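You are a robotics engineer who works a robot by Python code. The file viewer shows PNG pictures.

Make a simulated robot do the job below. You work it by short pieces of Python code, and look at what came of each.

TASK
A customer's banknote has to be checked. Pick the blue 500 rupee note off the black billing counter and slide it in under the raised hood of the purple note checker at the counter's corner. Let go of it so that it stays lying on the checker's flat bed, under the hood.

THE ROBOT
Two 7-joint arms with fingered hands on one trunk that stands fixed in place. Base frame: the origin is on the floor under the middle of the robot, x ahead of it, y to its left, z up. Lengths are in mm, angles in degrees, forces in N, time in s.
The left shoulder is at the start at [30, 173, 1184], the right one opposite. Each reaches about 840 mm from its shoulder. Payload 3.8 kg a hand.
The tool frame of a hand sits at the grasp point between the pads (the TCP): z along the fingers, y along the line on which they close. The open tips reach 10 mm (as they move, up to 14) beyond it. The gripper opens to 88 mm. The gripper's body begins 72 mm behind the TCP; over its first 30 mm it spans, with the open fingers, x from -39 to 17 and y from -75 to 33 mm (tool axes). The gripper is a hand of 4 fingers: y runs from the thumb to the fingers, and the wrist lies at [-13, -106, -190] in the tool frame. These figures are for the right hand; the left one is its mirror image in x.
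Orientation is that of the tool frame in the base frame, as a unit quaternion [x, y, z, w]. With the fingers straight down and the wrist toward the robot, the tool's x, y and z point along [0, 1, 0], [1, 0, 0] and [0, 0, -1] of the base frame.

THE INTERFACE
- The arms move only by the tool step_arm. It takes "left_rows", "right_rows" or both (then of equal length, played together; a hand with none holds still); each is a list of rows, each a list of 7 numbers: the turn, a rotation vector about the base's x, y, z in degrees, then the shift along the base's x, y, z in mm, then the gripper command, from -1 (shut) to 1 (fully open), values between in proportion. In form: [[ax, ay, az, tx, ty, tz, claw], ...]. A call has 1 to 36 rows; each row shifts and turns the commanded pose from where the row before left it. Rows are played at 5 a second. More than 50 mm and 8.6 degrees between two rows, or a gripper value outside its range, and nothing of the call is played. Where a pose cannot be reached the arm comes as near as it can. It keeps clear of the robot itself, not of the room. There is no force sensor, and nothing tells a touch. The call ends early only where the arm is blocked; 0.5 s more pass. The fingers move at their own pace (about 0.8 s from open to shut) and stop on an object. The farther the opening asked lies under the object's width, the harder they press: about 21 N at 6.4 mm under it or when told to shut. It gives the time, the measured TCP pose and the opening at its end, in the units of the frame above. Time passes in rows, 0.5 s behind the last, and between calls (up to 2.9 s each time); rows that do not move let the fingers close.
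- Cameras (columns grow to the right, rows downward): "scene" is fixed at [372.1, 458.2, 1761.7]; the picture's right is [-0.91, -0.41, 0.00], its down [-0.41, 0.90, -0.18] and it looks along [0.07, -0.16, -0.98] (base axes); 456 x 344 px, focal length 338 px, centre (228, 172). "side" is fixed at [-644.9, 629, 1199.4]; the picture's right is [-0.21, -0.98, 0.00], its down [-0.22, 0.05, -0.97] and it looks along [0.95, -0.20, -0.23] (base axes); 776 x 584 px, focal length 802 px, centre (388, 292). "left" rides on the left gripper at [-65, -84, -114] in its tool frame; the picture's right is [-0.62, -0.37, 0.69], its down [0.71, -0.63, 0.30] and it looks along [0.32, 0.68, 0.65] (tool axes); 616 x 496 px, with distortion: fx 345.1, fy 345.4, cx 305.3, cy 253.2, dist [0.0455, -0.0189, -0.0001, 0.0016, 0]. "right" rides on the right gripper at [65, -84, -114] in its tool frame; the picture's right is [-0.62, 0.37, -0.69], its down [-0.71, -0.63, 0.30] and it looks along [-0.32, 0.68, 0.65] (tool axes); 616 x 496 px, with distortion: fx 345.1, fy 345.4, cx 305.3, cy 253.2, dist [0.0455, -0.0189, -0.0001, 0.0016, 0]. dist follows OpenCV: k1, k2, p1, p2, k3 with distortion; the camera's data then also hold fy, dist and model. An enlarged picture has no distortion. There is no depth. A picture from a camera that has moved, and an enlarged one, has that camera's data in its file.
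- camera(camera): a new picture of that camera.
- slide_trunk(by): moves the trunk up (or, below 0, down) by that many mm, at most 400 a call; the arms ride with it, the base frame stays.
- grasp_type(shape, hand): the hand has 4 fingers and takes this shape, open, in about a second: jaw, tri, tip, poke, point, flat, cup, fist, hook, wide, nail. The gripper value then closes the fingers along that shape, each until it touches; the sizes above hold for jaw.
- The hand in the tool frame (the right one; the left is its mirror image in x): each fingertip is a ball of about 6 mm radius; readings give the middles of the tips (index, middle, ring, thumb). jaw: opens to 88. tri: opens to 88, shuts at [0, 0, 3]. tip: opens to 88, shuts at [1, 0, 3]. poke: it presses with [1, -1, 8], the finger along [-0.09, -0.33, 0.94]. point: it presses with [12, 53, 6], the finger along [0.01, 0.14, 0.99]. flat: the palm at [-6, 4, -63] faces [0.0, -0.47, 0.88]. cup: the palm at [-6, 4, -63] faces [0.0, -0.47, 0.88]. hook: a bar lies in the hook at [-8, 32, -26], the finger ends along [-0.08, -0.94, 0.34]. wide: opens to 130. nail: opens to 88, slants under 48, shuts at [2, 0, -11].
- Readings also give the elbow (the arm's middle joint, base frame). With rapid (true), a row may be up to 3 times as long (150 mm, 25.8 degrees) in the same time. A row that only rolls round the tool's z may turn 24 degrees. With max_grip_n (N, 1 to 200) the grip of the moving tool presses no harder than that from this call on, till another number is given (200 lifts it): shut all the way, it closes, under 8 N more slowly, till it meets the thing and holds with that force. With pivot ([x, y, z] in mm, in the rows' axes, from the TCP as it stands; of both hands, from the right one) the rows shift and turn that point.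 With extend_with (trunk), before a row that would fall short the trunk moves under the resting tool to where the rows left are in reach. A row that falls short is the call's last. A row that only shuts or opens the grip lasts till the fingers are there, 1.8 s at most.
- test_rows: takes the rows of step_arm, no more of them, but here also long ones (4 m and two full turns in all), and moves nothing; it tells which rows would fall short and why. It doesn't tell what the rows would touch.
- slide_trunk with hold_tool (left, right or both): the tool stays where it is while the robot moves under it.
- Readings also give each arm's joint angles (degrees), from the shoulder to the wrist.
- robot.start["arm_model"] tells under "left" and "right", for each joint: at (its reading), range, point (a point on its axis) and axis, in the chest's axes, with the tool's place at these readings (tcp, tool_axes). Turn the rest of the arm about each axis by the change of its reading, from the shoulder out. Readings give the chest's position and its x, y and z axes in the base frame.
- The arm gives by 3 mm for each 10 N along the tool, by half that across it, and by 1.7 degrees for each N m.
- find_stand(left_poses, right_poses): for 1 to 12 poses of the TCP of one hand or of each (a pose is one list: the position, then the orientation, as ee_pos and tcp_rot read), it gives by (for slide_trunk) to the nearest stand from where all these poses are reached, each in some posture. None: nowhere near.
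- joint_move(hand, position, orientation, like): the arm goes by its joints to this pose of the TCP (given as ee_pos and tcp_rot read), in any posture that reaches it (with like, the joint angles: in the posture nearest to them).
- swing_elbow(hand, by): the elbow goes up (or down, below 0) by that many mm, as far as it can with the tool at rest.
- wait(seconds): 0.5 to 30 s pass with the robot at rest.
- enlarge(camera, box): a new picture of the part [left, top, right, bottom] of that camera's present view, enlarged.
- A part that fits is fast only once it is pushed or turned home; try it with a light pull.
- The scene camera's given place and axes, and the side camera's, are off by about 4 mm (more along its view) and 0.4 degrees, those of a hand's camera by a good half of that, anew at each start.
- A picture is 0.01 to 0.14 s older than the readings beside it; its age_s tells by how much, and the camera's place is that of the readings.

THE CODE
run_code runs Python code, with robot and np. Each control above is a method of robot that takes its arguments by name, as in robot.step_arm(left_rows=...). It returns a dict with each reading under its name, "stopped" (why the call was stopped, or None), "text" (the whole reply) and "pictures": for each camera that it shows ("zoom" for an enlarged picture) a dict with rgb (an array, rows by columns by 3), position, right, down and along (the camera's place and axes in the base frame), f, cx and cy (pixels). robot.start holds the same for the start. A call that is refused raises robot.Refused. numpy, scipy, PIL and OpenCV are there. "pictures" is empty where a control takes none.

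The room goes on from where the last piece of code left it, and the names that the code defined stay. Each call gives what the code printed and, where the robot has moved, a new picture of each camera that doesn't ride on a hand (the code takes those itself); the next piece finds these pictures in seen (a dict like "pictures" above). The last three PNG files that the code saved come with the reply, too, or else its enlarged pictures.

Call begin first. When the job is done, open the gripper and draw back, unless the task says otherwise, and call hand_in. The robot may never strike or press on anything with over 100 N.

Request:
begin()

```text
The code runs in /workdir/runs/start0.
time_s: 0.0
left_ee_pos: [306.6, 354.2, 1071.5]
left_tcp_rot: [0.707, 0.707, 0.0, 0.0]
left_width: 87.5
left_shape: jaw
left_fingertips: [[-4.7, 49.2, 2.2], [8.7, 50.7, 3.1], [23.6, 50.3, 0.6], [0.0, -50.4, 0.7]]
left_joint angles: [-5.3, -10.5, -43.2, 142.3, 30.0, 6.1, -75.5]
left_elbow: [-1.6, 310.3, 1478.8]
right_ee_pos: [561.2, 49.0, 1030.9]
right_tcp_rot: [0.708, 0.707, 0.0, 0.0]
right_width: 87.7
right_shape: jaw
right_fingertips: [[5.0, 49.7, 2.2], [-8.8, 49.7, 3.5], [-23.0, 50.1, -0.2], [-0.4, -49.4, 1.6]]
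right_joint angles: [-48.1, 54.7, -31.7, 93.9, -36.8, 14.9, 61.1]
right_elbow: [233.0, -45.7, 1405.7]
trunk travel left (down, up): [-191.0, 399.0]
chest position: [0.4, 0.3, 1183.6]
chest axes: [[1.0, 0.0004, -0.0002], [-0.0004, 1.0, -0.0001], [0.0002, 0.0001, 1.0]]
at 0 s; pictures: scene, side
```

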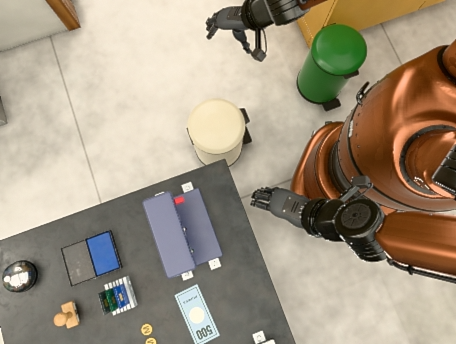

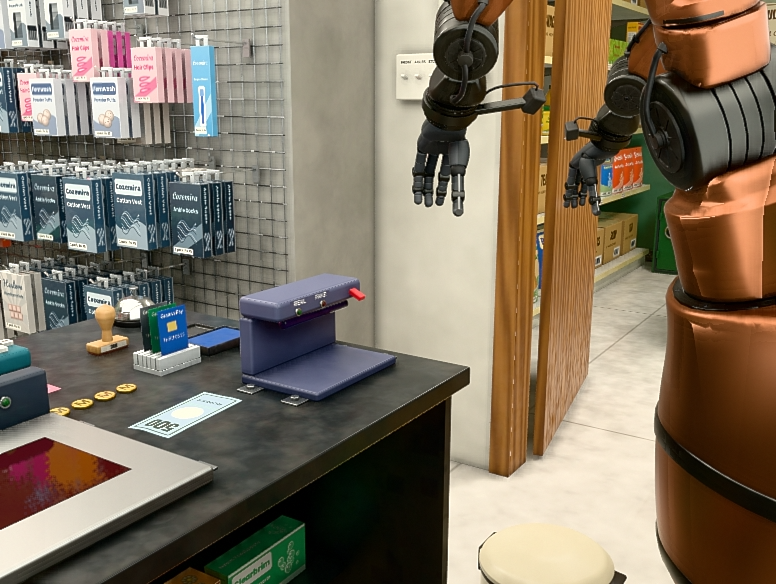

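```python
import json
print({k:(v if k not in('pictures',) else None) for k,v in robot.start.items()})
from PIL import Image
def sv(p,name):
    Image.fromarray(p['rgb']).save(name)
r1=robot.enlarge(camera='scene',box=[130,170,290,344]); 
r2=robot.enlarge(camera='side',box=[110,250,420,460])
print(r1['text'])
print({k:v for k,v in r1['pictures']['zoom'].items() if k!='rgb'}, r1['pictures']['zoom']['rgb'].shape)
```

```text
{'stopped': None, 'text': 'time_s: 0.0\nleft_ee_pos: [306.6, 354.2, 1071.5]\nleft_tcp_rot: [0.707, 0.707, 0.0, 0.0]\nleft_width: 87.5\nleft_shape: jaw\nleft_fingertips: [[-4.7, 49.2, 2.2], [8.7, 50.7, 3.1], [23.6, 50.3, 0.6], [0.0, -50.4, 0.7]]\nleft_joint angles: [-5.3, -10.5, -43.2, 142.3, 30.0, 6.1, -75.5]\nleft_elbow: [-1.6, 310.3, 1478.8]\nright_ee_pos: [561.2, 49.0, 1030.9]\nright_tcp_rot: [0.708, 0.707, 0.0, 0.0]\nright_width: 87.7\nright_shape: jaw\nright_fingertips: [[5.0, 49.7, 2.2], [-8.8, 49.7, 3.5], [-23.0, 50.1, -0.2], [-0.4, -49.4, 1.6]]\nright_joint angles: [-48.1, 54.7, -31.7, 93.9, -36.8, 14.9, 61.1]\nright_elbow: [233.0, -45.7, 1405.7]\ntrunk travel left (down, up): [-191.0, 399.0]\nchest position: [0.4, 0.3, 1183.6]\nchest axes: [[1.0, 0.0004, -0.0002], [-0.0004, 1.0, -0.0001], [0.0002, 0.0001, 1.0]]', 'time_s': 0.0, 'left_ee_pos': [306.6, 354.2, 1071.5], 'left_tcp_rot': [0.707, 0.707, 0.0, 0.0], 'left_width': 87.5, 'left_shape': 'jaw', 'left_fingertips': [[-4.7, 49.2, 2.2], [8.7, 50.7, 3.1], [23.6, 50.3, 0.6], [0.0, -50.4, 0.7]], 'left_joint angles': [-5.3, -10.5, -43.2, 142.3, 30.0, 6.1, -75.5], 'left_elbow': [-1.6, 310.3, 1478.8], 'right_ee_pos': [561.2, 49.0, 1030.9], 'right_tcp_rot': [0.708, 0.707, 0.0, 0.0], 'right_width': 87.7, 'right_shape': 'jaw', 'right_fingertips': [[5.0, 49.7, 2.2], [-8.8, 49.7, 3.5], [-23.0, 50.1, -0.2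], [-0.4, -49.4, 1.6]], 'right_joint angles': [-48.1, 54.7, -31.7, 93.9, -36.8, 14.9, 61.1], 'right_elbow': [233.0, -45.7, 1405.7], 'trunk travel left (down, up)': [-191.0, 399.0], 'chest position': [0.4, 0.3, 1183.6], 'chest axes': [[1.0, 0.0004, -0.0002], [-0.0004, 1.0, -0.0001], [0.0002, 0.0001, 1.0]], 'pictures': None, 'arm_model': {'left': {'at': [-5.33, -10.52, -43.21, 142.29, 29.99, 6.05, -75.52], 'range': [[-129.0, 129.0], [-84.0, 118.0], [-147.0, 147.0], [2.0, 147.0], [-164.0, 164.0], [-115.0, 115.0], [-172.0, 172.0]], 'point': [[29.8, 119.1, -148.3], [29.8, 173.3, 0.3], [12.1, 207.4, 89.1], [-1.4, 309.2, 293.1], [75.5, 344.1, 236.5], [200.8, 364.8, 79.0], [242.9, 364.8, 23.1]], 'axis': [[-0.0002, 0.3428, 0.9394], [0.0929, 0.9354, -0.3413], [0.1821, -0.3529, -0.9178], [-0.6025, 0.6976, -0.3878], [-0.6194, -0.1022, 0.7784], [-0.7735, 0.2496, -0.5826], [-0.6017, -0.0001, 0.7987]], 'slides': [False, False, False, False, False, False, False], 'tcp': [306.7, 352.2, -110.8], 'tool_axes': [[-0.0003, 1.0, -0.0002], [1.0, 0.0003, -0.0002], [-0.0002, -0.0002, -1.0]]}, 'right': {'at': [-48.09, 54.69, -31.71, 93.91, -36.8, 14.93, 61.14], 'range': [[-129.0, 129.0], [-84.0, 118.0], [-147.0, 147.0], [2.0, 147.0], [-164.0, 164.0], [-115.0, 115.0], [-172.0, 172.0]], 'point': [[29.8, -119.4, -148.3], [29.8, -173.6, 0.2], [82.5, -137.6, 72.9], [231.0, -44.7, 219.5], [316.9, -9.4, 178.2], [454.7, 36.4, 37.2], [496.8, 36.4, -18.7]], 'axis': [[0.0002, 0.343, -0.9393], [-0.7442, 0.6275, 0.229], [0.545, 0.3722, 0.7513], [-0.4301, 0.8933, -0.1306], [0.6809, 0.226, -0.6966], [-0.6995, 0.4825, -0.5272], [0.602, 0.0003, -0.7985]], 'slides': [False, False, False, False, False, False, False], 'tcp': [560.6, 49.0, -152.6], 'tool_axes': [[-0.0003, 1.0, 0.0002], [1.0, 0.0003, 0.0002], [0.0002,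 0.0002, -1.0]]}}}
1.98 times; it has an f, cx and cy of its own
{'position': array([ 372.1,  458.2, 1761.7]), 'right': array([-0.9103, -0.4139,  0.    ]), 'down': array([-0.4074,  0.896 , -0.1766]), 'along': array([ 0.0731, -0.1608, -0.9843]), 'f': 668.9, 'cx': 263.6, 'cy': 4.0, 'age_s': 0.062} (344, 456, 3)
at 0 s; pictures: 002_zoom.png, 003_zoom.png
```

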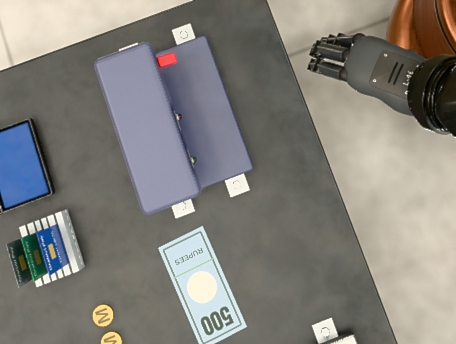

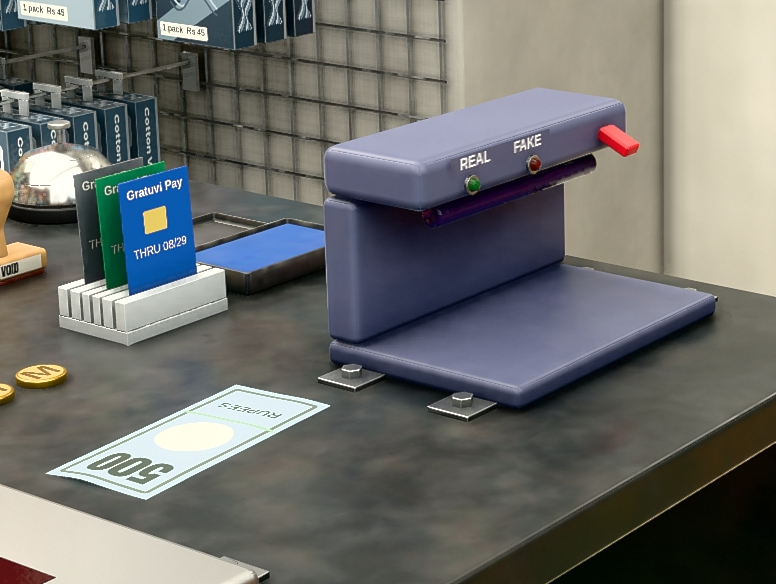

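```python
import cv2
from scipy.spatial.transform import Rotation as R
def ray(p,u,v):
    if 'dist' in p and p['dist'] is not None and np.any(p['dist']):
        K=np.array([[p['f'],0,p['cx']],[0,p.get('fy',p['f']),p['cy']],[0,0,1]],float)
        x,y=cv2.undistortPoints(np.array([[[u,v]]],float),K,np.array(p['dist'],float))[0,0]
    else:
        x=(u-p['cx'])/p['f']; y=(v-p['cy'])/p.get('fy',p['f'])
    d=np.array(p['along'])+x*np.array(p['right'])+y*np.array(p['down'])
    return np.array(p['position'],float),d/np.linalg.norm(d)
def tri(*obs):
    A=np.zeros((3,3));b=np.zeros(3);rs=[]
    for p,u,v in obs:
        o,d=ray(p,u,v);M=np.eye(3)-np.outer(d,d);A+=M;b+=M@o;rs.append((o,M))
    X=np.linalg.solve(A,b)
    return X.round(1),[round(float(np.linalg.norm(M@(X-o))),1) for o,M in rs]
def onz(p,u,v,z):
    o,d=ray(p,u,v);return (o+d*(z-o[2])/d[2]).round(1)
def proj(p,X):
    X=np.array(X,float)-p['position'];c=np.array([X@p['right'],X@p['down'],X@p['along']])
    if 'dist' in p and p['dist'] is not None and np.any(p['dist']):
        K=np.array([[p['f'],0,p['cx']],[0,p.get('fy',p['f']),p['cy']],[0,0,1]],float)
        return cv2.projectPoints(c[None],np.zeros(3),np.zeros(3),K,np.array(p['dist'],float))[0][0,0]
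    return np.array([p['cx']+p['f']*c[0]/c[2],p['cy']+p.get('fy',p['f'])*c[1]/c[2]])
S=r1['pictures']['zoom'];D=r2['pictures']['zoom']
for n,a,b in [('note far-left',(159,247),(236,385)),('note far-right',(203,226),(330,405)),('note near-right',(246,326),(146,499)),
  ('bed front near',(252,168),(522,392)),('bed front far',(205,37),(715,297)),('hood front near',(199,193),(420,172)),('hood back near',(146,213),(328,150)),('hood front far',(150,43),(622,100)),('bolt',(237,185),(462,396))]:
    print(n,tri((S,*a),(D,*b)))
z1=robot.enlarge(camera='scene',box=[160,270,260,344])['pictures']['zoom']
z2=robot.enlarge(camera='side',box=[120,370,260,460])['pictures']['zoom']
z3=robot.enlarge(camera='side',box=[0,300,480,584])['pictures']['zoom']
```

```text
note far-left (array([433.1, 664.2, 811.4]), [1.9, 1.9])
note far-right (array([390.5, 614.6, 811.6]), [2.1, 2.1])
note near-right (array([284. , 705.3, 811.2]), [2.9, 2.9])
bed front near (array([361.6, 515.5, 821.9]), [3.1, 3.1])
bed front far (array([497.2, 379.9, 822.8]), [2.4, 2.4])
hood front near (array([408.6, 561.8, 933.4]), [2.4, 2.4])
hood back near (array([455.9, 608.5, 936.7]), [2.0, 2.0])
hood front far (array([540.9, 426.5, 938.6]), [0.0, 0.0])
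bolt (array([371. , 545.7, 818.5]), [2.2, 2.2])
at 0 s; pictures: 004_zoom.png, 005_zoom.png, 006_zoom.png
```

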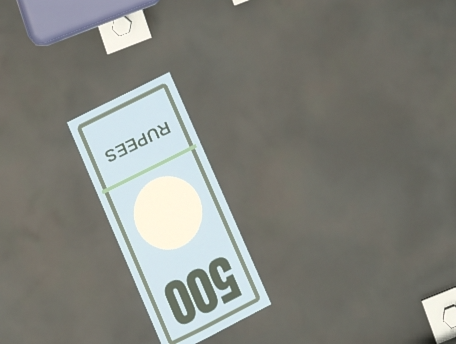

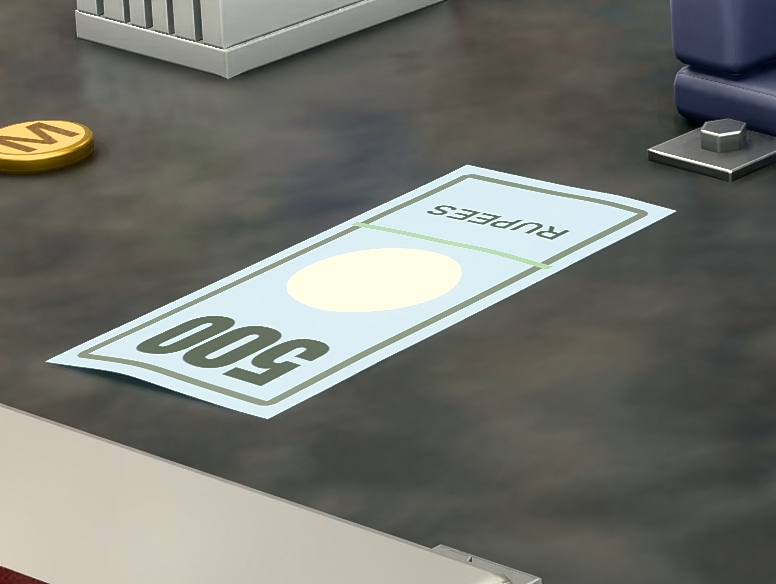

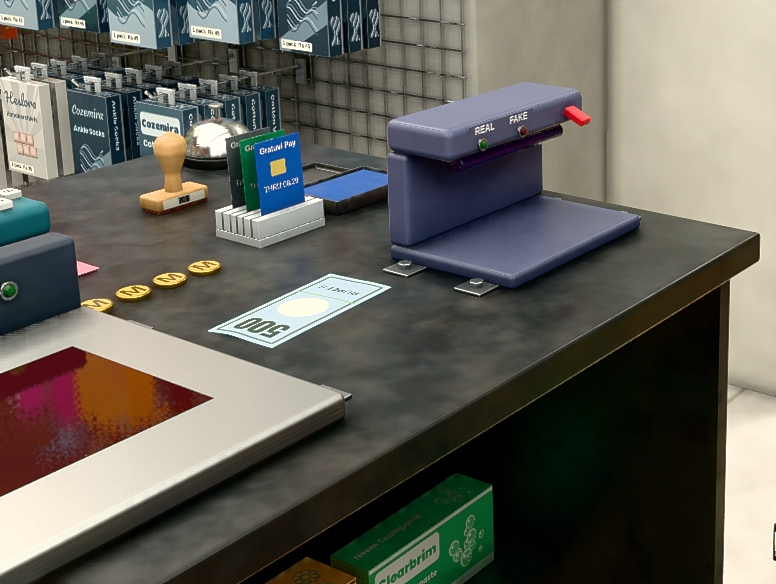

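```python
sc=robot.start['pictures']['scene'];sd=robot.start['pictures']['side']
print(onz(sc,225,160,810),onz(sc,297,343,810),onz(sc,0,239,810))
print(tri((sc,225,160),(sd,469,367)))
c=robot.camera(camera='left');L0=c['pictures']['left'];print({k:v for k,v in L0.items() if k!='rgb'})
sv(L0,'l0.png')
z=robot.enlarge(camera='side',box=[120,400,190,450])['pictures']['zoom'];sv(z,'z.png')
```

```text
[465.1 274.4 810. ] [ 89.8 642.3 810. ] [937.8 734.2 810. ]
(array([464.7, 272.5, 809.9]), [1.9, 1.9])
{'position': array([ 224.5,  287.4, 1187.4]), 'right': array([-0.3678, -0.6204, -0.6928]), 'down': array([-0.6299,  0.7142, -0.3052]), 'along': array([ 0.6841,  0.3241, -0.6534]), 'f': 345.1, 'cx': 305.3, 'cy': 253.2, 'fy': 345.4, 'dist': array([ 0.0455, -0.0189, -0.0001,  0.0016,  0.    ]), 'model': 'radial', 'age_s': 0.072}
at 0 s; pictures: l0.png, z.png
```

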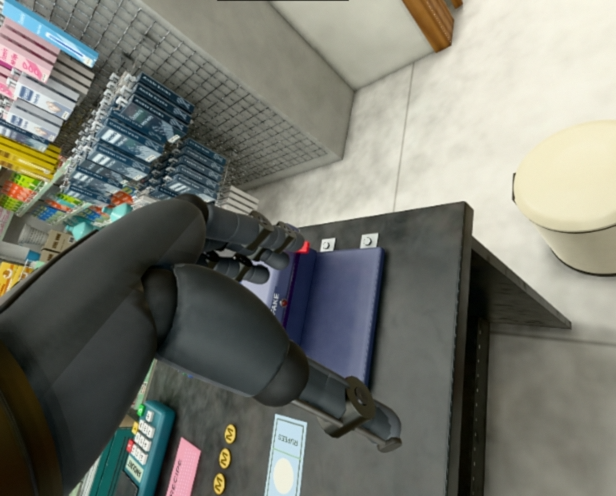

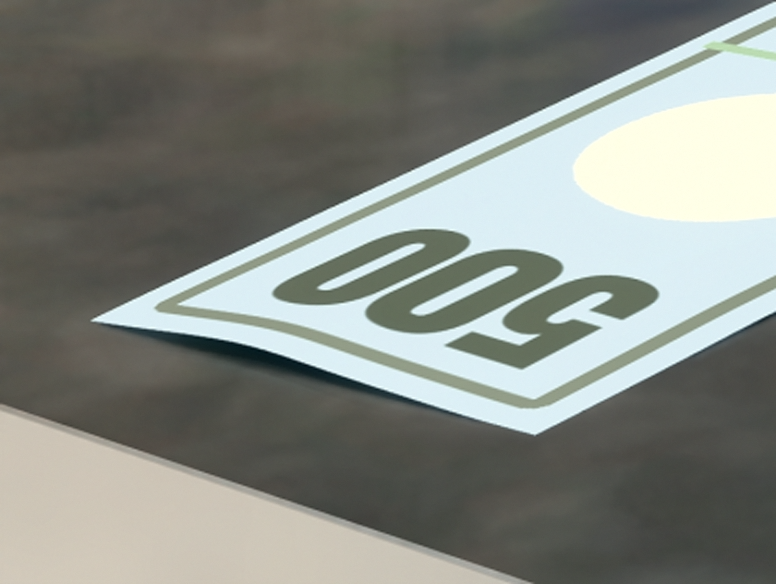

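```python
C0=np.array([465.,273.,0]);th=np.radians(45.6)
N=np.array([np.cos(th),np.sin(th),0]);A=np.array([-np.sin(th),np.cos(th),0]);Z=np.array([0,0,1.])
def toC(X): X=np.array(X,float);return np.array([(X-C0)@A,(X-C0)@N,X[2]]).round(1)
def frC(a,n,z): return C0+a*A+n*N+z*Z
R0=R.from_quat([0.70711,0.70711,0,0])
def ori(yaw,tilt=0,roll=0):
    # tilt>0: fingers point toward tool +y side; roll about tool y
    return R.from_euler('z',yaw,degrees=True)*R0*R.from_euler('x',-tilt,degrees=True)*R.from_euler('y',roll,degrees=True)
cmd={'p':np.array([306.6,354.2,1071.5]),'R':R0,'g':1.0}
last=None
def mkrows(p,Rt,g,step=30,astep=6,n=None,frm=None):
    frm=frm or cmd
    dp=np.array(p,float)-frm['p'];rv=(Rt*frm['R'].inv()).as_rotvec(degrees=True)
    if n is None: n=max(1,int(np.ceil(np.linalg.norm(dp)/step)),int(np.ceil(np.linalg.norm(rv)/astep)))
    return [[*(rv/n),*(dp/n),float(frm['g']+(g-frm['g'])*(i+1)/n)] for i in range(n)]
def tips(r):
    Rm=R.from_quat(r['left_tcp_rot']);return np.array([np.array(r['left_ee_pos'])+Rm.apply(t) for t in r['left_fingertips']])
def rep(r):
    print('t',r['time_s'],'stop',r['stopped'],'C',toC(r['left_ee_pos']),'err',(np.array(r['left_ee_pos'])-cmd['p']).round(1),'rerr',(R.from_quat(r['left_tcp_rot'])*cmd['R'].inv()).as_rotvec(degrees=True).round(1),'w',r['left_width'])
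def go(p=None,Rt=None,g=None,step=30,astep=6,n=None,quiet=False,**kw):
    global last
    p=cmd['p'] if p is None else np.array(p,float);Rt=cmd['R'] if Rt is None else Rt;g=cmd['g'] if g is None else g
    rows=mkrows(p,Rt,g,step,astep,n)
    rows=[[float(x) for x in r_[:6]]+[float(np.clip(r_[6],-1,1))] for r_ in rows]
    for i in range(0,len(rows),36):
        r=robot.step_arm(left_rows=rows[i:i+36],**kw)
        if r['stopped']: print(r['text']);break
    cmd.update(p=p,R=Rt,g=g);last=r
    if not quiet: rep(r)
    return r
def cam(name='left',fn=None):
    p=robot.camera(camera=name)['pictures'][name]
    if fn: sv(p,fn)
    return p
def zoom(name,box,fn=None):
    p=robot.enlarge(camera=name,box=[int(b) for b in box])['pictures']['zoom']
    if fn: sv(p,fn)
    return p
print(ori(49.6,30).as_matrix().round(2))
print('scanner corner',toC(onz(z3,343,400,830)),'scanner bolt',toC(onz(S,324,329,812)),'coin',toC(onz(S,103,316,812)),'cards',toC(onz(S,84,268,830)))
tp=frC(380,200,1050)
print(robot.test_rows(left_rows=mkrows(tp,ori(49.6),1))['text'])
r=go(tp,ori(49.6));print(r['text'])
L1=cam('left','l1.png')
```

```text
[[-0.76  0.56  0.32]
 [ 0.65  0.66  0.38]
 [ 0.    0.5  -0.87]]
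scanner corner [494.3  43.4 830. ] scanner bolt [474.5  89.2 812. ] coin [353.4 357.4 812. ] cards [285.  356.2 830. ]
every row is in reach
left fingertips at the last pose, as now bent (base frame): [[369.0, 714.0, 1049.0], [359.0, 724.0, 1048.0], [348.0, 733.0, 1051.0], [301.0, 642.0, 1050.0]]
t 3.0 stop None C [ 380.1  197.2 1051.4] err [-2.  -2.   1.4] rerr [0.1 0.1 0.2] w 87.5
time_s: 3.0
left_ee_pos: [331.4, 679.8, 1051.4]
left_tcp_rot: [0.344, 0.939, 0.001, -0.001]
left_width: 87.5
left_shape: jaw
left_fingertips: [[-4.7, 49.2, 2.2], [8.7, 50.7, 3.1], [23.6, 50.3, 0.6], [0.0, -50.4, 0.7]]
left_joint angles: [-94.8, -26.3, -145.0, 89.5, -50.8, 19.8, 25.8]
left_elbow: [64.3, 425.1, 1385.5]
right_ee_pos: [560.9, 49.0, 1031.2]
right_tcp_rot: [0.708, 0.707, 0.0, 0.0]
right_width: 87.7
right_shape: jaw
right_fingertips: [[5.0, 49.7, 2.2], [-8.8, 49.7, 3.5], [-23.0, 50.1, -0.2], [-0.4, -49.4, 1.6]]
right_joint angles: [-48.1, 54.7, -31.7, 94.0, -36.8, 14.9, 61.2]
right_elbow: [230.6, -44.0, 1405.6]
left joints allow a turn about the tool's z of: [80.0, 0.0]
trunk travel left (down, up): [-191.0, 399.0]
chest position: [0.2, 0.5, 1184.0]
chest axes: [[1.0, 0.0, -0.0001], [0.0, 1.0, -0.0003], [0.0001, 0.0003, 1.0]]
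at 3 s; pictures: scene, side, l1.png
```

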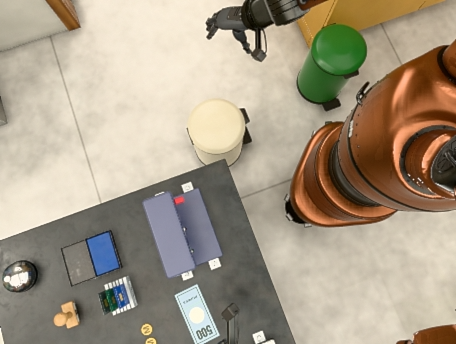

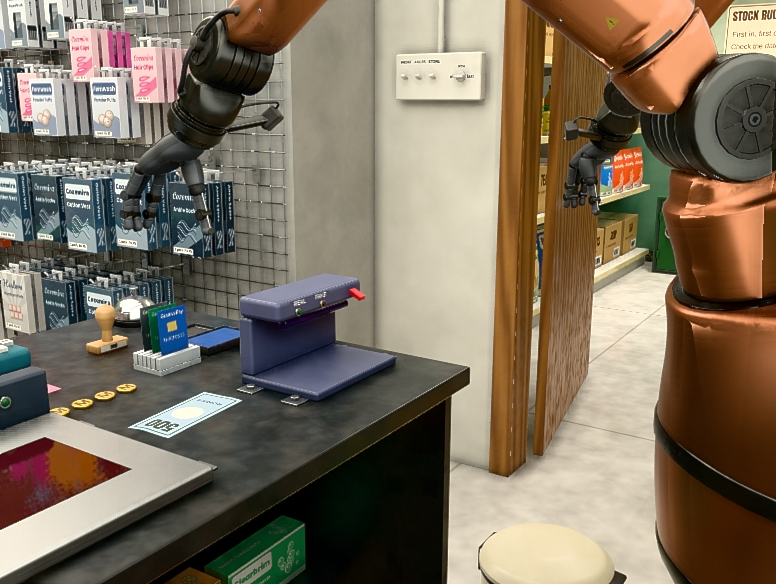

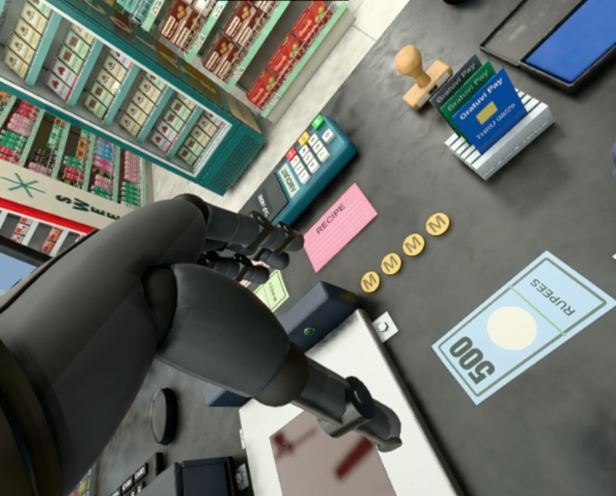

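```python
Z1=zoom('left',[420,235,616,415],'a.png')
print({k:v for k,v in Z1.items() if k!='rgb'})
r=robot.grasp_type(shape='tri',hand='left');print(r['left_fingertips'],r['left_ee_pos'],r['left_width'])
zoom('side',[90,90,300,260],'b.png')
r=go(g=-0.9,n=5);print(r['left_fingertips'])
zoom('side',[90,90,300,260],'c.png')
```

```text
{'position': array([ 326.7,  573.5, 1165.6]), 'right': array([ 0.2356, -0.6825, -0.6919]), 'down': array([-0.9529, -0.0221, -0.3026]), 'along': array([ 0.1911,  0.7306, -0.6555]), 'f': 972.8, 'cx': -245.1, 'cy': 50.8, 'age_s': 0.077}
[[-6.7, 49.2, 1.7], [7.3, 50.1, 3.0], [20.6, -7.0, -42.5], [0.0, -50.4, 0.7]] [331.9, 679.5, 1051.9] 86.4
t 8.2 stop None C [ 379.4  197.2 1051.9] err [-1.5 -2.4  1.9] rerr [0.1 0.2 0.2] w 6.8
[[-7.9, 4.5, 1.7], [8.6, 2.6, -0.3], [21.3, -6.0, -50.1], [0.1, -0.2, -0.6]]
at 8 s; pictures: scene, side, a.png, b.png, c.png
```

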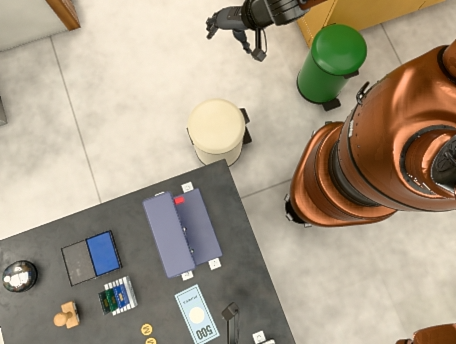

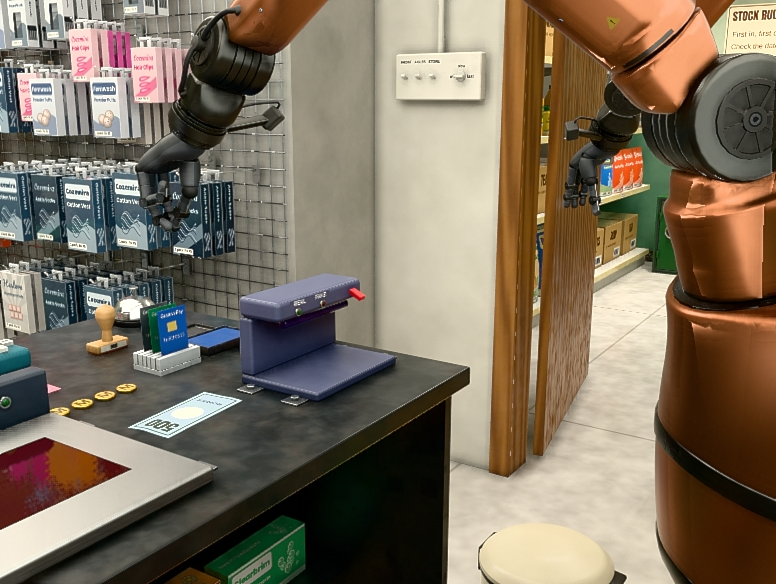

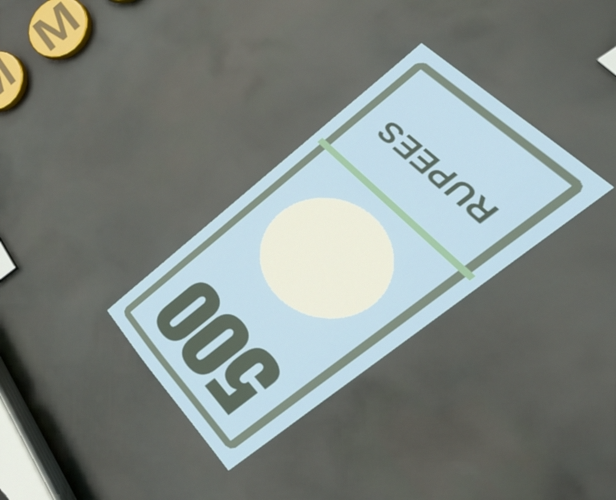

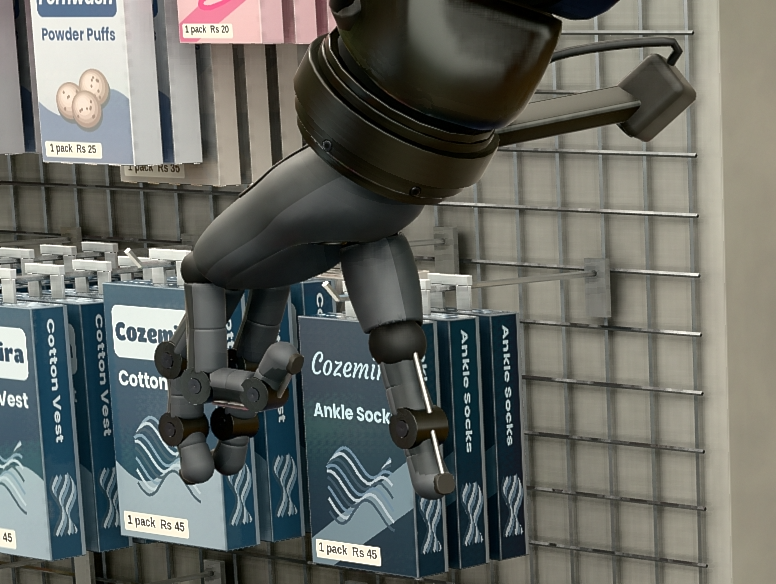

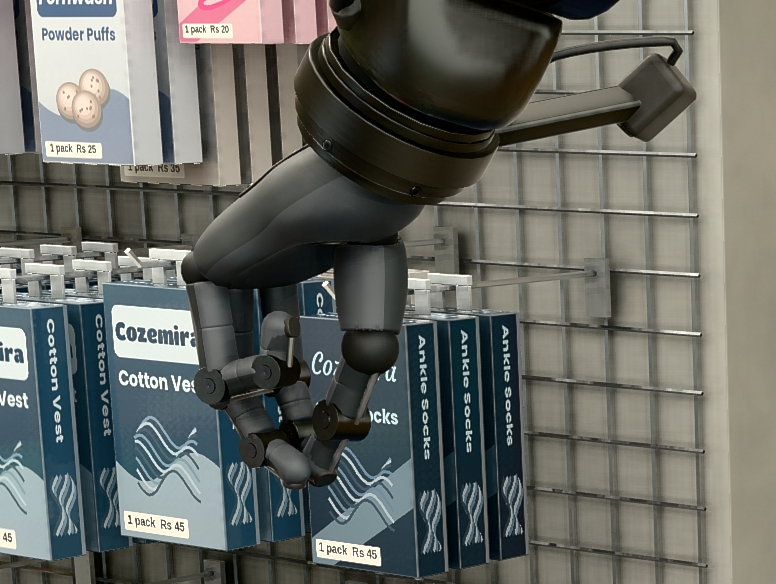

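```python
zz=[(Z1,422,43),(Z1,613,187),(Z1,229,470),(Z1,107,311)]
ss=[(z2,468,165),(z2,676,211),(z2,268,418),(z2,47,361)]
tt=[(z1,67,122),(z1,170,72),(z1,271,304),None]
for a,b,c in zip(zz,ss,tt):
    X,e=tri(*[o for o in (a,b,c) if o]);print(toC(X),e,toC(onz(*a,810)))
paths={}
for sh in ['tri','jaw','tip']:
    robot.grasp_type(shape=sh,hand='left');cmd['g']=1.0
    print(sh);paths[sh]=[]
    for g in [0.3,0.1,-0.1,-0.3,-0.5,-0.7,-0.85,-1]:
        r=go(g=g,n=1,quiet=True);print(g,r['left_width'],r['left_fingertips']);paths[sh].append((g,r['left_width'],r['left_fingertips']))
    zoom('side',[110,140,230,240],sh+'.png')
    go(g=1,n=1,quiet=True)
```

```text
[292.2 258.3 810.5] [6.6, 0.8, 6.4] [285.9 256.6 810. ]
[287.8 193.1 810.6] [6.3, 1.2, 6.1] [281.3 192.8 810. ]
[427.4 183.6 808.3] [7.7, 0.6, 8.1] [418.8 182.6 810. ]
[427.4 250.2 805.7] [2.9, 2.9] [424.  246.3 810. ]
tri
0.3 48.2 [[-6.5, 31.6, 2.9], [8.2, 31.7, 3.3], [20.8, -6.5, -47.7], [-0.1, -27.8, 1.8]]
0.1 46.6 [[-8.3, 29.8, 3.0], [7.3, 29.7, 2.7], [20.9, -5.8, -47.8], [0.5, -29.6, 1.4]]
-0.1 38.3 [[-8.0, 25.7, 3.6], [7.8, 24.5, 2.1], [21.6, -6.2, -46.2], [0.3, -24.8, 1.6]]
-0.3 31.7 [[-6.7, 22.1, 2.7], [7.3, 21.2, 2.6], [21.6, -6.2, -46.2], [0.2, -20.0, 2.4]]
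-0.5 18.3 [[-7.0, 16.0, 3.2], [7.5, 15.4, 2.6], [20.8, -6.5, -46.6], [0.0, -12.8, 2.0]]
-0.7 13.4 [[-6.8, 12.4, 4.3], [6.5, 12.2, 3.5], [20.8, -6.5, -46.6], [0.0, -12.8, 2.0]]
-0.85 7.8 [[-6.6, 8.9, 2.5], [7.6, 7.2, 1.5], [20.8, -6.5, -46.6], [0.2, -6.4, 1.1]]
-1 0.1 [[-5.4, 2.9, 2.8], [7.8, 0.6, 2.1], [21.0, -5.7, -49.7], [0.0, -0.3, 0.7]]
jaw
0.3 54.7 [[-4.9, 33.6, 3.4], [8.9, 34.9, 2.9], [22.4, 36.7, 1.0], [-0.3, -32.5, 2.2]]
0.1 47.2 [[-4.8, 28.5, 2.7], [9.2, 29.7, 3.2], [22.8, 31.1, 1.2], [-0.7, -29.5, 2.0]]
-0.1 37.4 [[-4.6, 25.6, 3.0], [9.3, 26.3, 3.2], [22.0, 26.7, 0.9], [-0.2, -26.7, 3.3]]
-0.3 27.3 [[-5.2, 18.5, 2.9], [8.4, 20.6, 2.8], [23.4, 21.8, 1.0], [-0.1, -16.8, 2.0]]
-0.5 23.1 [[-5.5, 17.8, 2.7], [9.3, 17.5, 3.0], [22.4, 17.6, 1.1], [-0.2, -16.7, 1.8]]
-0.7 12.2 [[-5.0, 11.7, 3.9], [9.0, 13.0, 3.7], [22.6, 12.8, 1.7], [0.2, -13.3, 1.5]]
-0.85 7.3 [[-5.0, 9.2, 2.5], [8.8, 8.9, 3.0], [24.4, 8.9, 1.9], [0.7, -10.3, 1.6]]
-1 0.1 [[-7.3, -0.2, 2.6], [7.9, 2.0, 3.2], [22.5, 0.6, -0.4], [-0.1, 5.9, -1.1]]
tip
0.3 56.0 [[0.3, 33.9, 4.1], [7.5, -2.2, -39.8], [21.8, -6.0, -46.5], [-0.1, -33.8, 1.6]]
0.1 47.2 [[-0.7, 29.2, 4.2], [8.3, -3.4, -38.9], [20.8, -5.2, -46.0], [0.4, -30.1, 1.4]]
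-0.1 38.2 [[-0.1, 24.9, 3.6], [6.6, -3.1, -39.7], [20.8, -5.2, -46.0], [0.6, -25.5, 2.1]]
-0.3 32.1 [[0.2, 21.0, 3.1], [7.1, -2.7, -39.3], [21.3, -6.1, -46.7], [-0.5, -21.9, 1.7]]
-0.5 19.7 [[0.2, 16.1, 4.5], [6.7, -3.7, -40.4], [21.5, -7.1, -47.1], [0.1, -17.1, 1.5]]
-0.7 13.7 [[-1.1, 10.1, 2.1], [6.7, -3.7, -40.4], [21.0, -5.5, -47.3], [-0.1, -9.9, 1.6]]
-0.85 6.8 [[-2.1, 5.6, 2.0], [8.1, -3.1, -41.5], [21.0, -5.5, -47.3], [-1.4, -4.8, 1.1]]
-1 0.1 [[-1.8, 3.6, 4.1], [7.4, -3.1, -40.3], [21.0, -5.5, -47.3], [0.4, -3.6, 3.7]]
at 47 s; pictures: scene, side, tri.png, jaw.png, tip.png
```

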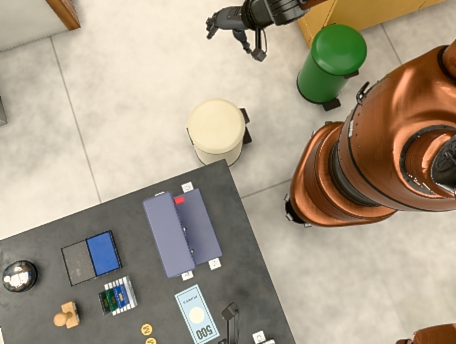

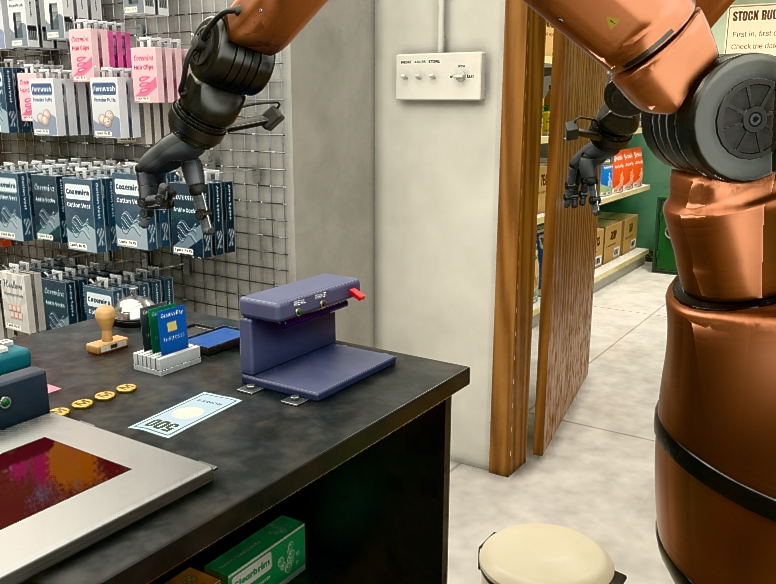

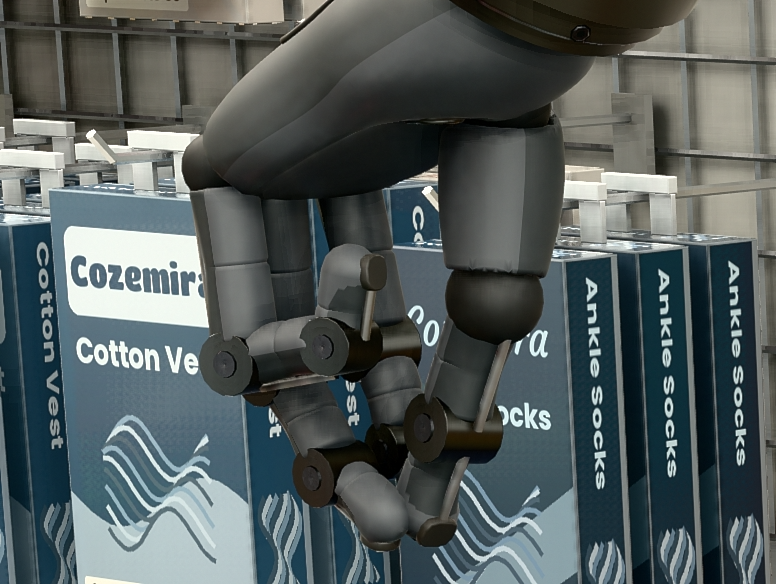

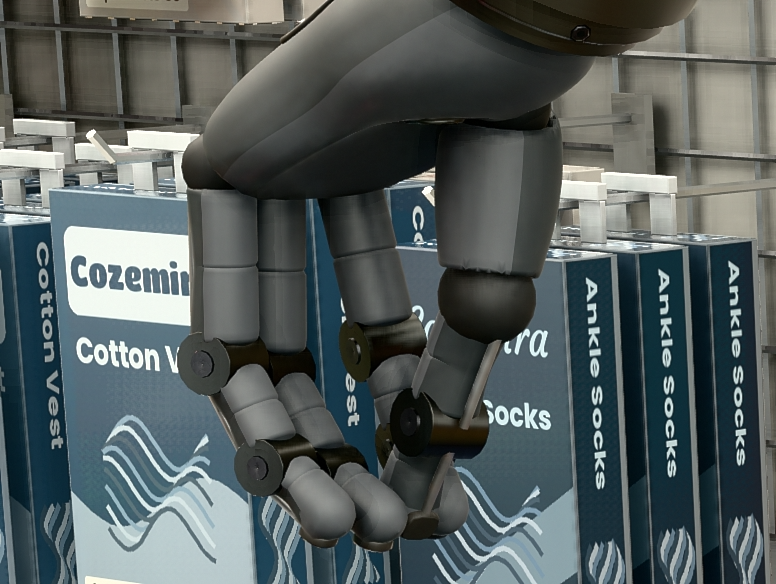

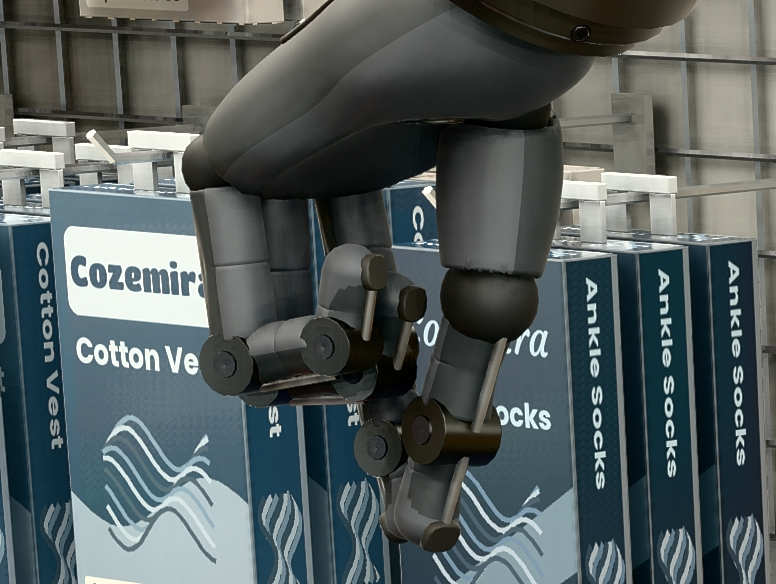

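```python
def test(wps):
    f=dict(cmd);rows=[]
    for p,Rt in wps:
        rows+=mkrows(p,Rt,f['g'],step=60,astep=10,frm=f);f.update(p=np.array(p),R=Rt)
    print(len(rows),robot.test_rows(left_rows=[[float(x) for x in r_] for r_ in rows])['text'])
test([(frC(358,220,818),ori(49.6,2)),(frC(358,220,880),ori(49.6,2)),(frC(358,110,880),ori(45.6,2)),(frC(150,110,880),ori(45.6,10)),(frC(150,150,835),ori(45.6,30)),(frC(150,165,835),ori(45.6,35))])
r=go(frC(358,220,862),ori(49.6,2),g=-0.1,step=25);print(r['text'])
print([toC(t) for t in tips(r)])
L2=cam('left','l2.png')
sz=zoom('side',[110,330,270,450],'s.png')
im=sz['rgb'].copy()
for t in tips(r): cv2.circle(im,tuple(int(x) for x in proj(sz,t)),4,(255,0,0),-1)
Image.fromarray(im).save('s.png')
```

```text
15 left hand would fall short: row 13, 14, 15 (row 13: joint 3, 5 at its end (1 is at the shoulder); short by 4.0 mm and 2.0 degrees; another posture of the arm reaches the last pose; with extend_with the robot looks for a place from which the rows are in reach)
left fingertips at the last pose, as now bent (base frame): [[502.0, 524.0, 862.0], [450.0, 481.0, 867.0], [436.0, 486.0, 871.0], [445.0, 465.0, 806.0]]
t 51.0 stop None C [357.4 220.1 863.1] err [ 0.5 -0.4  1.1] rerr [-0.4  0.1  0. ] w 40.4
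time_s: 51.0
left_ee_pos: [363.6, 680.3, 863.1]
left_tcp_rot: [0.345, 0.938, 0.013, 0.006]
left_width: 40.4
left_shape: tip
left_fingertips: [[-0.4, 23.7, 3.4], [7.4, -3.1, -40.3], [21.0, -5.6, -46.1], [-0.1, -27.8, 4.0]]
left_joint angles: [-92.3, -57.5, -134.4, 82.0, -117.0, 23.8, 72.3]
left_elbow: [67.9, 495.4, 1227.9]
right_ee_pos: [560.9, 48.6, 1031.2]
right_tcp_rot: [0.708, 0.707, 0.0, 0.0]
right_width: 87.7
right_shape: jaw
right_fingertips: [[5.0, 49.7, 2.2], [-8.8, 49.7, 3.5], [-23.0, 50.1, -0.2], [-0.4, -49.4, 1.6]]
right_joint angles: [-48.1, 54.4, -31.6, 93.9, -36.8, 15.2, 61.0]
right_elbow: [231.0, -45.7, 1402.3]
left joints allow a turn about the tool's z of: [10.0, -100.0]
trunk travel left (down, up): [-191.0, 399.0]
chest position: [1.0, 0.0, 1181.8]
chest axes: [[1.0, 0.0, -0.0002], [0.0, 1.0, 0.0001], [0.0002, -0.0001, 1.0]]
[array([358.7, 243.8, 860.4]), array([364.6, 215.3, 903.3]), array([378. , 211.7, 909. ]), array([355.4, 192.5, 858.3])]
at 51 s; pictures: scene, side, l2.png, s.png
```

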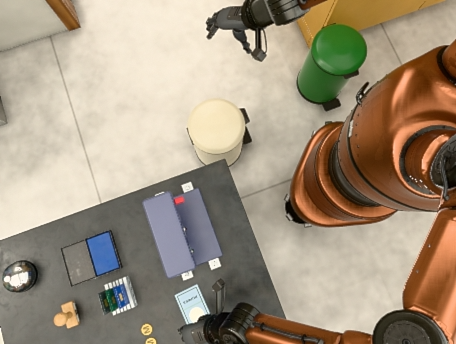

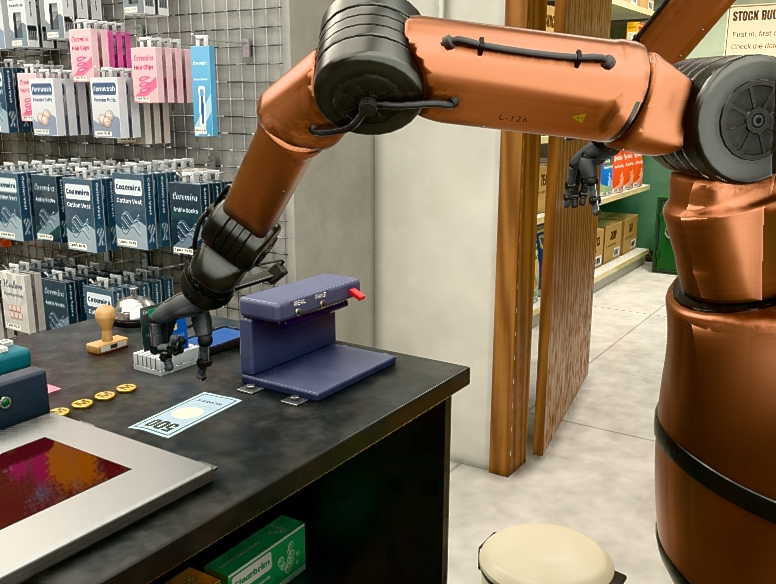

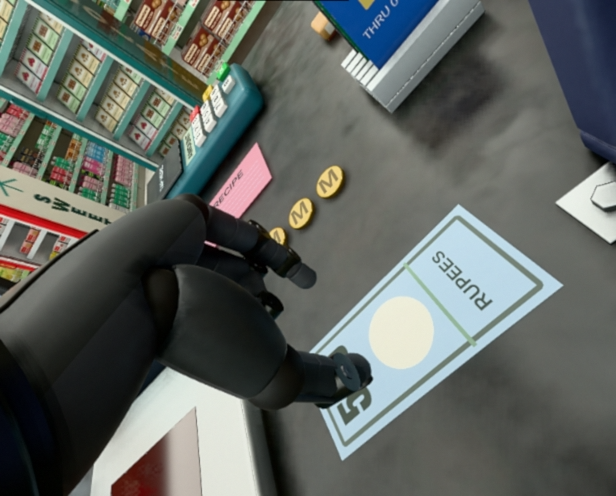

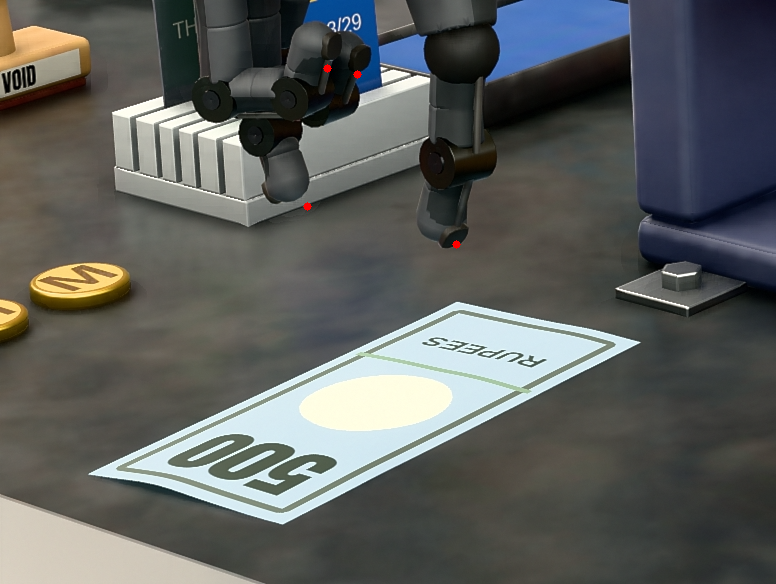

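```python
for a,b in zip(zz[:3],[(L2,459,204),(L2,563,285),(L2,342,460)]):
    X,e=tri(a,b);print(toC(X),e,toC(onz(*b,810)),toC(onz(*b,805)))
print([proj(L2,t).round(0) for t in tips(last)])
am=robot.start['arm_model']['left']
def fk(q,chest=np.array([0.4,0.3,1183.6])):
    p=np.array(am['tcp'],float);M=np.array(am['tool_axes'],float).T;pts=[np.array(x,float) for x in am['point']]
    for i in range(6,-1,-1):
        Rr=R.from_rotvec(np.array(am['axis'][i])*np.radians(q[i]-am['at'][i])).as_matrix();o=np.array(am['point'][i])
        p=Rr@(p-o)+o;M=Rr@M
        for j in range(i+1,7): pts[j]=Rr@(pts[j]-o)+o
    return p+chest,R.from_matrix(M),[x+chest for x in pts]
print(fk(last['left_joint angles'])[:1],last['left_ee_pos'])
from scipy.optimize import least_squares
lo,hi=np.array(am['range']).T
def ik(p,Rt,q0,w=0.02,chest=np.array([0.4,0.3,1183.6]),qref=None):
    qref=q0 if qref is None else qref
    def f(q):
        pp,RR,_=fk(q,chest);return np.r_[pp-p,3*(RR*Rt.inv()).as_rotvec(degrees=True),w*(q-qref)]
    s=least_squares(f,np.clip(q0,lo+1,hi-1),bounds=(lo,hi),max_nfev=60);return s.x,np.linalg.norm(s.fun[:6])
rng=np.random.default_rng(0)
for nm,p,Rt in [('pick',frC(358,220,818),ori(49.6,2)),('place',frC(150,160,835),ori(45.6,30))]:
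    print(nm)
    for k in range(14):
        q0=rng.uniform(lo*0.7,hi*0.7);q,e=ik(p,Rt,q0)
        if e<1: print(q.round(0),round(min((q-lo).min(),(hi-q).min())),fk(q)[2][3].round(0))
```

```text
[285.7 257.3 808.4] [0.0, 0.0] [285.8 256.1 810. ] [285.7 259.7 805. ]
[281.8 191.4 816.7] [0.1, 0.1] [281.5 193.7 810. ] [281.3 195.4 805. ]
[420.2 184.5 805.2] [1.0, 1.0] [416.2 184.2 810. ] [420.2 185.6 805. ]
[array([311., 282.]), array([245., 317.]), array([213., 344.]), array([361., 373.])]
(array([362.87628504, 679.64632772, 864.42788194]),) [363.6, 680.3, 863.1]
pick
[ 26.  82. -75.  77. 131.  43. -85.] 33 [ 302.  348. 1160.]
[ 44.  60. -31.  77. -53. -19.  58.] 58 [ 231.  423. 1238.]
[ 56.  56. -10.  77. -33. -10.  23.] 62 [ 187.  451. 1245.]
[ 65.  56.   5.  77.   7.  -8. -27.] 62 [ 155.  467. 1240.]
[ 60.  55.  -3.  77. -15.  -9.   1.] 63 [ 171.  460. 1243.]
[  48.   58.  -24.   77.  131.   15. -131.] 33 [ 215.  434. 1242.]
[ 57.  56.  -8.  77. -28. -10.  17.] 62 [ 182.  454. 1244.]
[ 54.  56. -13.  77. -38. -11.  30.] 62 [ 193.  448. 1245.]
[ 44.  59. -29.  77. -52. -18.  56.] 59 [ 227.  425. 1239.]
place
[ 50.  62.  11. 106.   6. -70. -25.] 41 [ 227.  428. 1221.]
[ 75.  73.  42. 106.  -3. -71. -54.] 41 [ 135.  478. 1145.]
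[ 95. 110.  78. 106. 164.  63.  78.] 0 [ 36. 419. 972.]
[ 23.  64. -22. 106.  13. -66.   3.] 41 [ 304.  336. 1243.]
[ 10.  71. -38. 106.  16. -62.  18.] 41 [ 335.  275. 1231.]
[ 28.  63. -17. 106.  12. -67.  -2.] 41 [ 293.  354. 1243.]
[ 75.  73.  41. 106.  -3. -71. -53.] 41 [ 137.  478. 1147.]
[ 53.  62.  15. 106.   5. -71. -28.] 41 [ 217.  437. 1215.]
[ 46.  61.   6. 106.   7. -70. -21.] 41 [ 240.  417. 1228.]
[ 14.  68. -33. 106.  16. -63.  13.] 41 [ 326.  296. 1237.]
[ 77.  75.  45. 106.  -4. -71. -57.] 41 [ 126.  480. 1135.]
[ 25.  64. -20. 106.  13. -66.   1.] 41 [ 301.  342. 1244.]
at 51 s; pictures: none, as the robot has not moved
```

```python
r=go(frC(358,150,1000),ori(49.6,2),step=35)
r=go(frC(330,20,1150),ori(40,2),step=35);print(r['left_joint angles'])
tp=frC(358,120,1120);Rt=ori(49.6,2)
q,e=ik(tp,Rt,np.array([56,50,-10,90,-33,-10,23.]));print(q.round(0),e)
q0=np.array(r['left_joint angles'])
for s in np.linspace(0,1,9):
    p,_,pts=fk(q0+(q-q0)*s);print(p.round(0),pts[3].round(0))
```

```text
t 52.5 stop None C [357.4 148.3 999.1] err [-0.8 -1.7 -0.9] rerr [-0.1 -0.1  0.1] w 39.4
t 54.2 stop None C [ 329.    19.6 1149.4] err [ 0.5 -1.  -0.6] rerr [0.2 0.1 0.2] w 39.4
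[-14.0, -30.9, -52.5, 126.9, -68.7, 31.5, 36.3]
[-11.  38. -99. 109. -94. -42. 102.] 0.04208536620132668
[ 244.  518. 1151.] [-106.  331. 1433.]
[ 258.  542. 1137.] [ -65.  329. 1452.]
[ 269.  565. 1126.] [ -22.  325. 1466.]
[ 276.  585. 1118.] [  22.  318. 1474.]
[ 280.  601. 1113.] [  66.  309. 1476.]
[ 284.  612. 1112.] [ 109.  299. 1473.]
[ 287.  617. 1113.] [ 151.  287. 1463.]
[ 290.  616. 1116.] [ 190.  273. 1448.]
[ 293.  609. 1120.] [ 227.  258. 1427.]
at 54 s; pictures: scene, side
```

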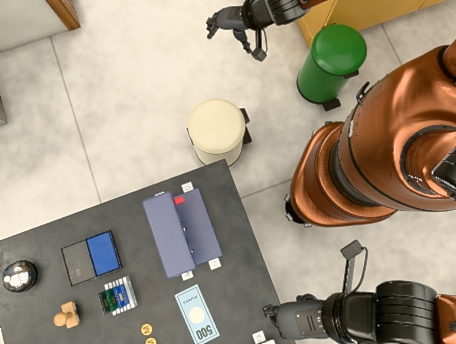

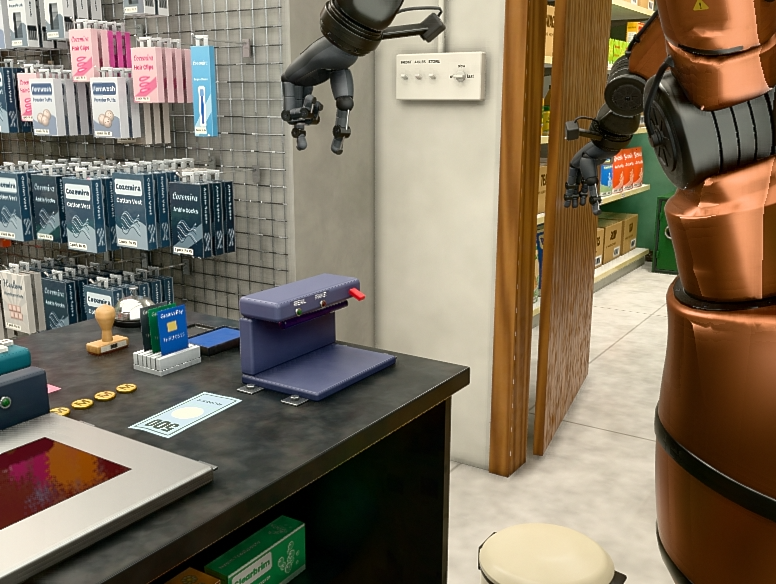

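```python
qr=np.array([56,20,-10,109,-10,-20,10.])
q,e=ik(tp,Rt,qr,w=0.3);q,e=ik(tp,Rt,q,w=0.05);print(q.round(0),e)
for s in np.linspace(0,1,7):
    p,_,pts=fk(q0+(q-q0)*s);print(p.round(0),pts[3].round(0))
r=robot.joint_move(hand='left',position=[float(x) for x in tp],orientation=[float(x) for x in Rt.as_quat()],like=[float(x) for x in q])
print(r['text']);cmd.update(p=tp,R=Rt);last=r;rep(r)
test([(frC(353,221,900),ori(49.6,2)),(frC(353,221,818),ori(49.6,2)),(frC(358,220,880),ori(49.6,2)),(frC(358,110,880),ori(45.6,2)),(frC(150,110,880),ori(45.6,10)),(frC(150,150,835),ori(45.6,30)),(frC(150,165,835),ori(45.6,35))])
```

```text
[ 56.   4.  -3. 109.  -7.  12.  -8.] 0.07638210003436888
[ 244.  518. 1151.] [-106.  331. 1433.]
[ 245.  528. 1173.] [ -83.  305. 1458.]
[ 254.  538. 1184.] [ -52.  288. 1476.]
[ 267.  550. 1182.] [ -18.  283. 1485.]
[ 280.  565. 1170.] [  15.  289. 1487.]
[ 290.  585. 1148.] [  43.  305. 1480.]
[ 293.  609. 1120.] [  61.  328. 1467.]
time_s: 56.9
left_ee_pos: [294.0, 609.4, 1119.1]
left_tcp_rot: [0.347, 0.938, 0.016, 0.006]
left_width: 39.4
left_shape: tip
left_fingertips: [[0.3, 26.2, 2.3], [7.4, -3.1, -40.3], [20.8, -6.1, -46.9], [-0.2, -26.8, 1.9]]
left_joint angles: [53.5, 4.0, -5.2, 108.5, -5.0, 12.2, -9.8]
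left_elbow: [64.3, 328.8, 1465.9]
right_ee_pos: [561.1, 48.6, 1031.0]
right_tcp_rot: [0.708, 0.707, 0.0, 0.0]
right_width: 87.7
right_shape: jaw
right_fingertips: [[5.0, 49.7, 2.2], [-8.8, 49.7, 3.5], [-23.0, 50.1, -0.2], [-0.4, -49.4, 1.6]]
right_joint angles: [-48.1, 54.6, -31.7, 94.0, -36.8, 14.9, 61.1]
right_elbow: [231.0, -45.7, 1402.3]
trunk travel left (down, up): [-191.0, 399.0]
chest position: [0.4, -0.5, 1183.2]
chest axes: [[1.0, 0.0, -0.0004], [0.0, 1.0, 0.0], [0.0004, 0.0, 1.0]]
t 56.9 stop None C [ 357.5  120.7 1119.1] err [ 0.8  0.2 -0.9] rerr [-0.   0.  -0.2] w 39.4
18 every row is in reach
left fingertips at the last pose, as now bent (base frame): [[489.0, 512.0, 847.0], [451.0, 482.0, 866.0], [436.0, 488.0, 870.0], [459.0, 481.0, 818.0]]
at 57 s; pictures: scene, side
```

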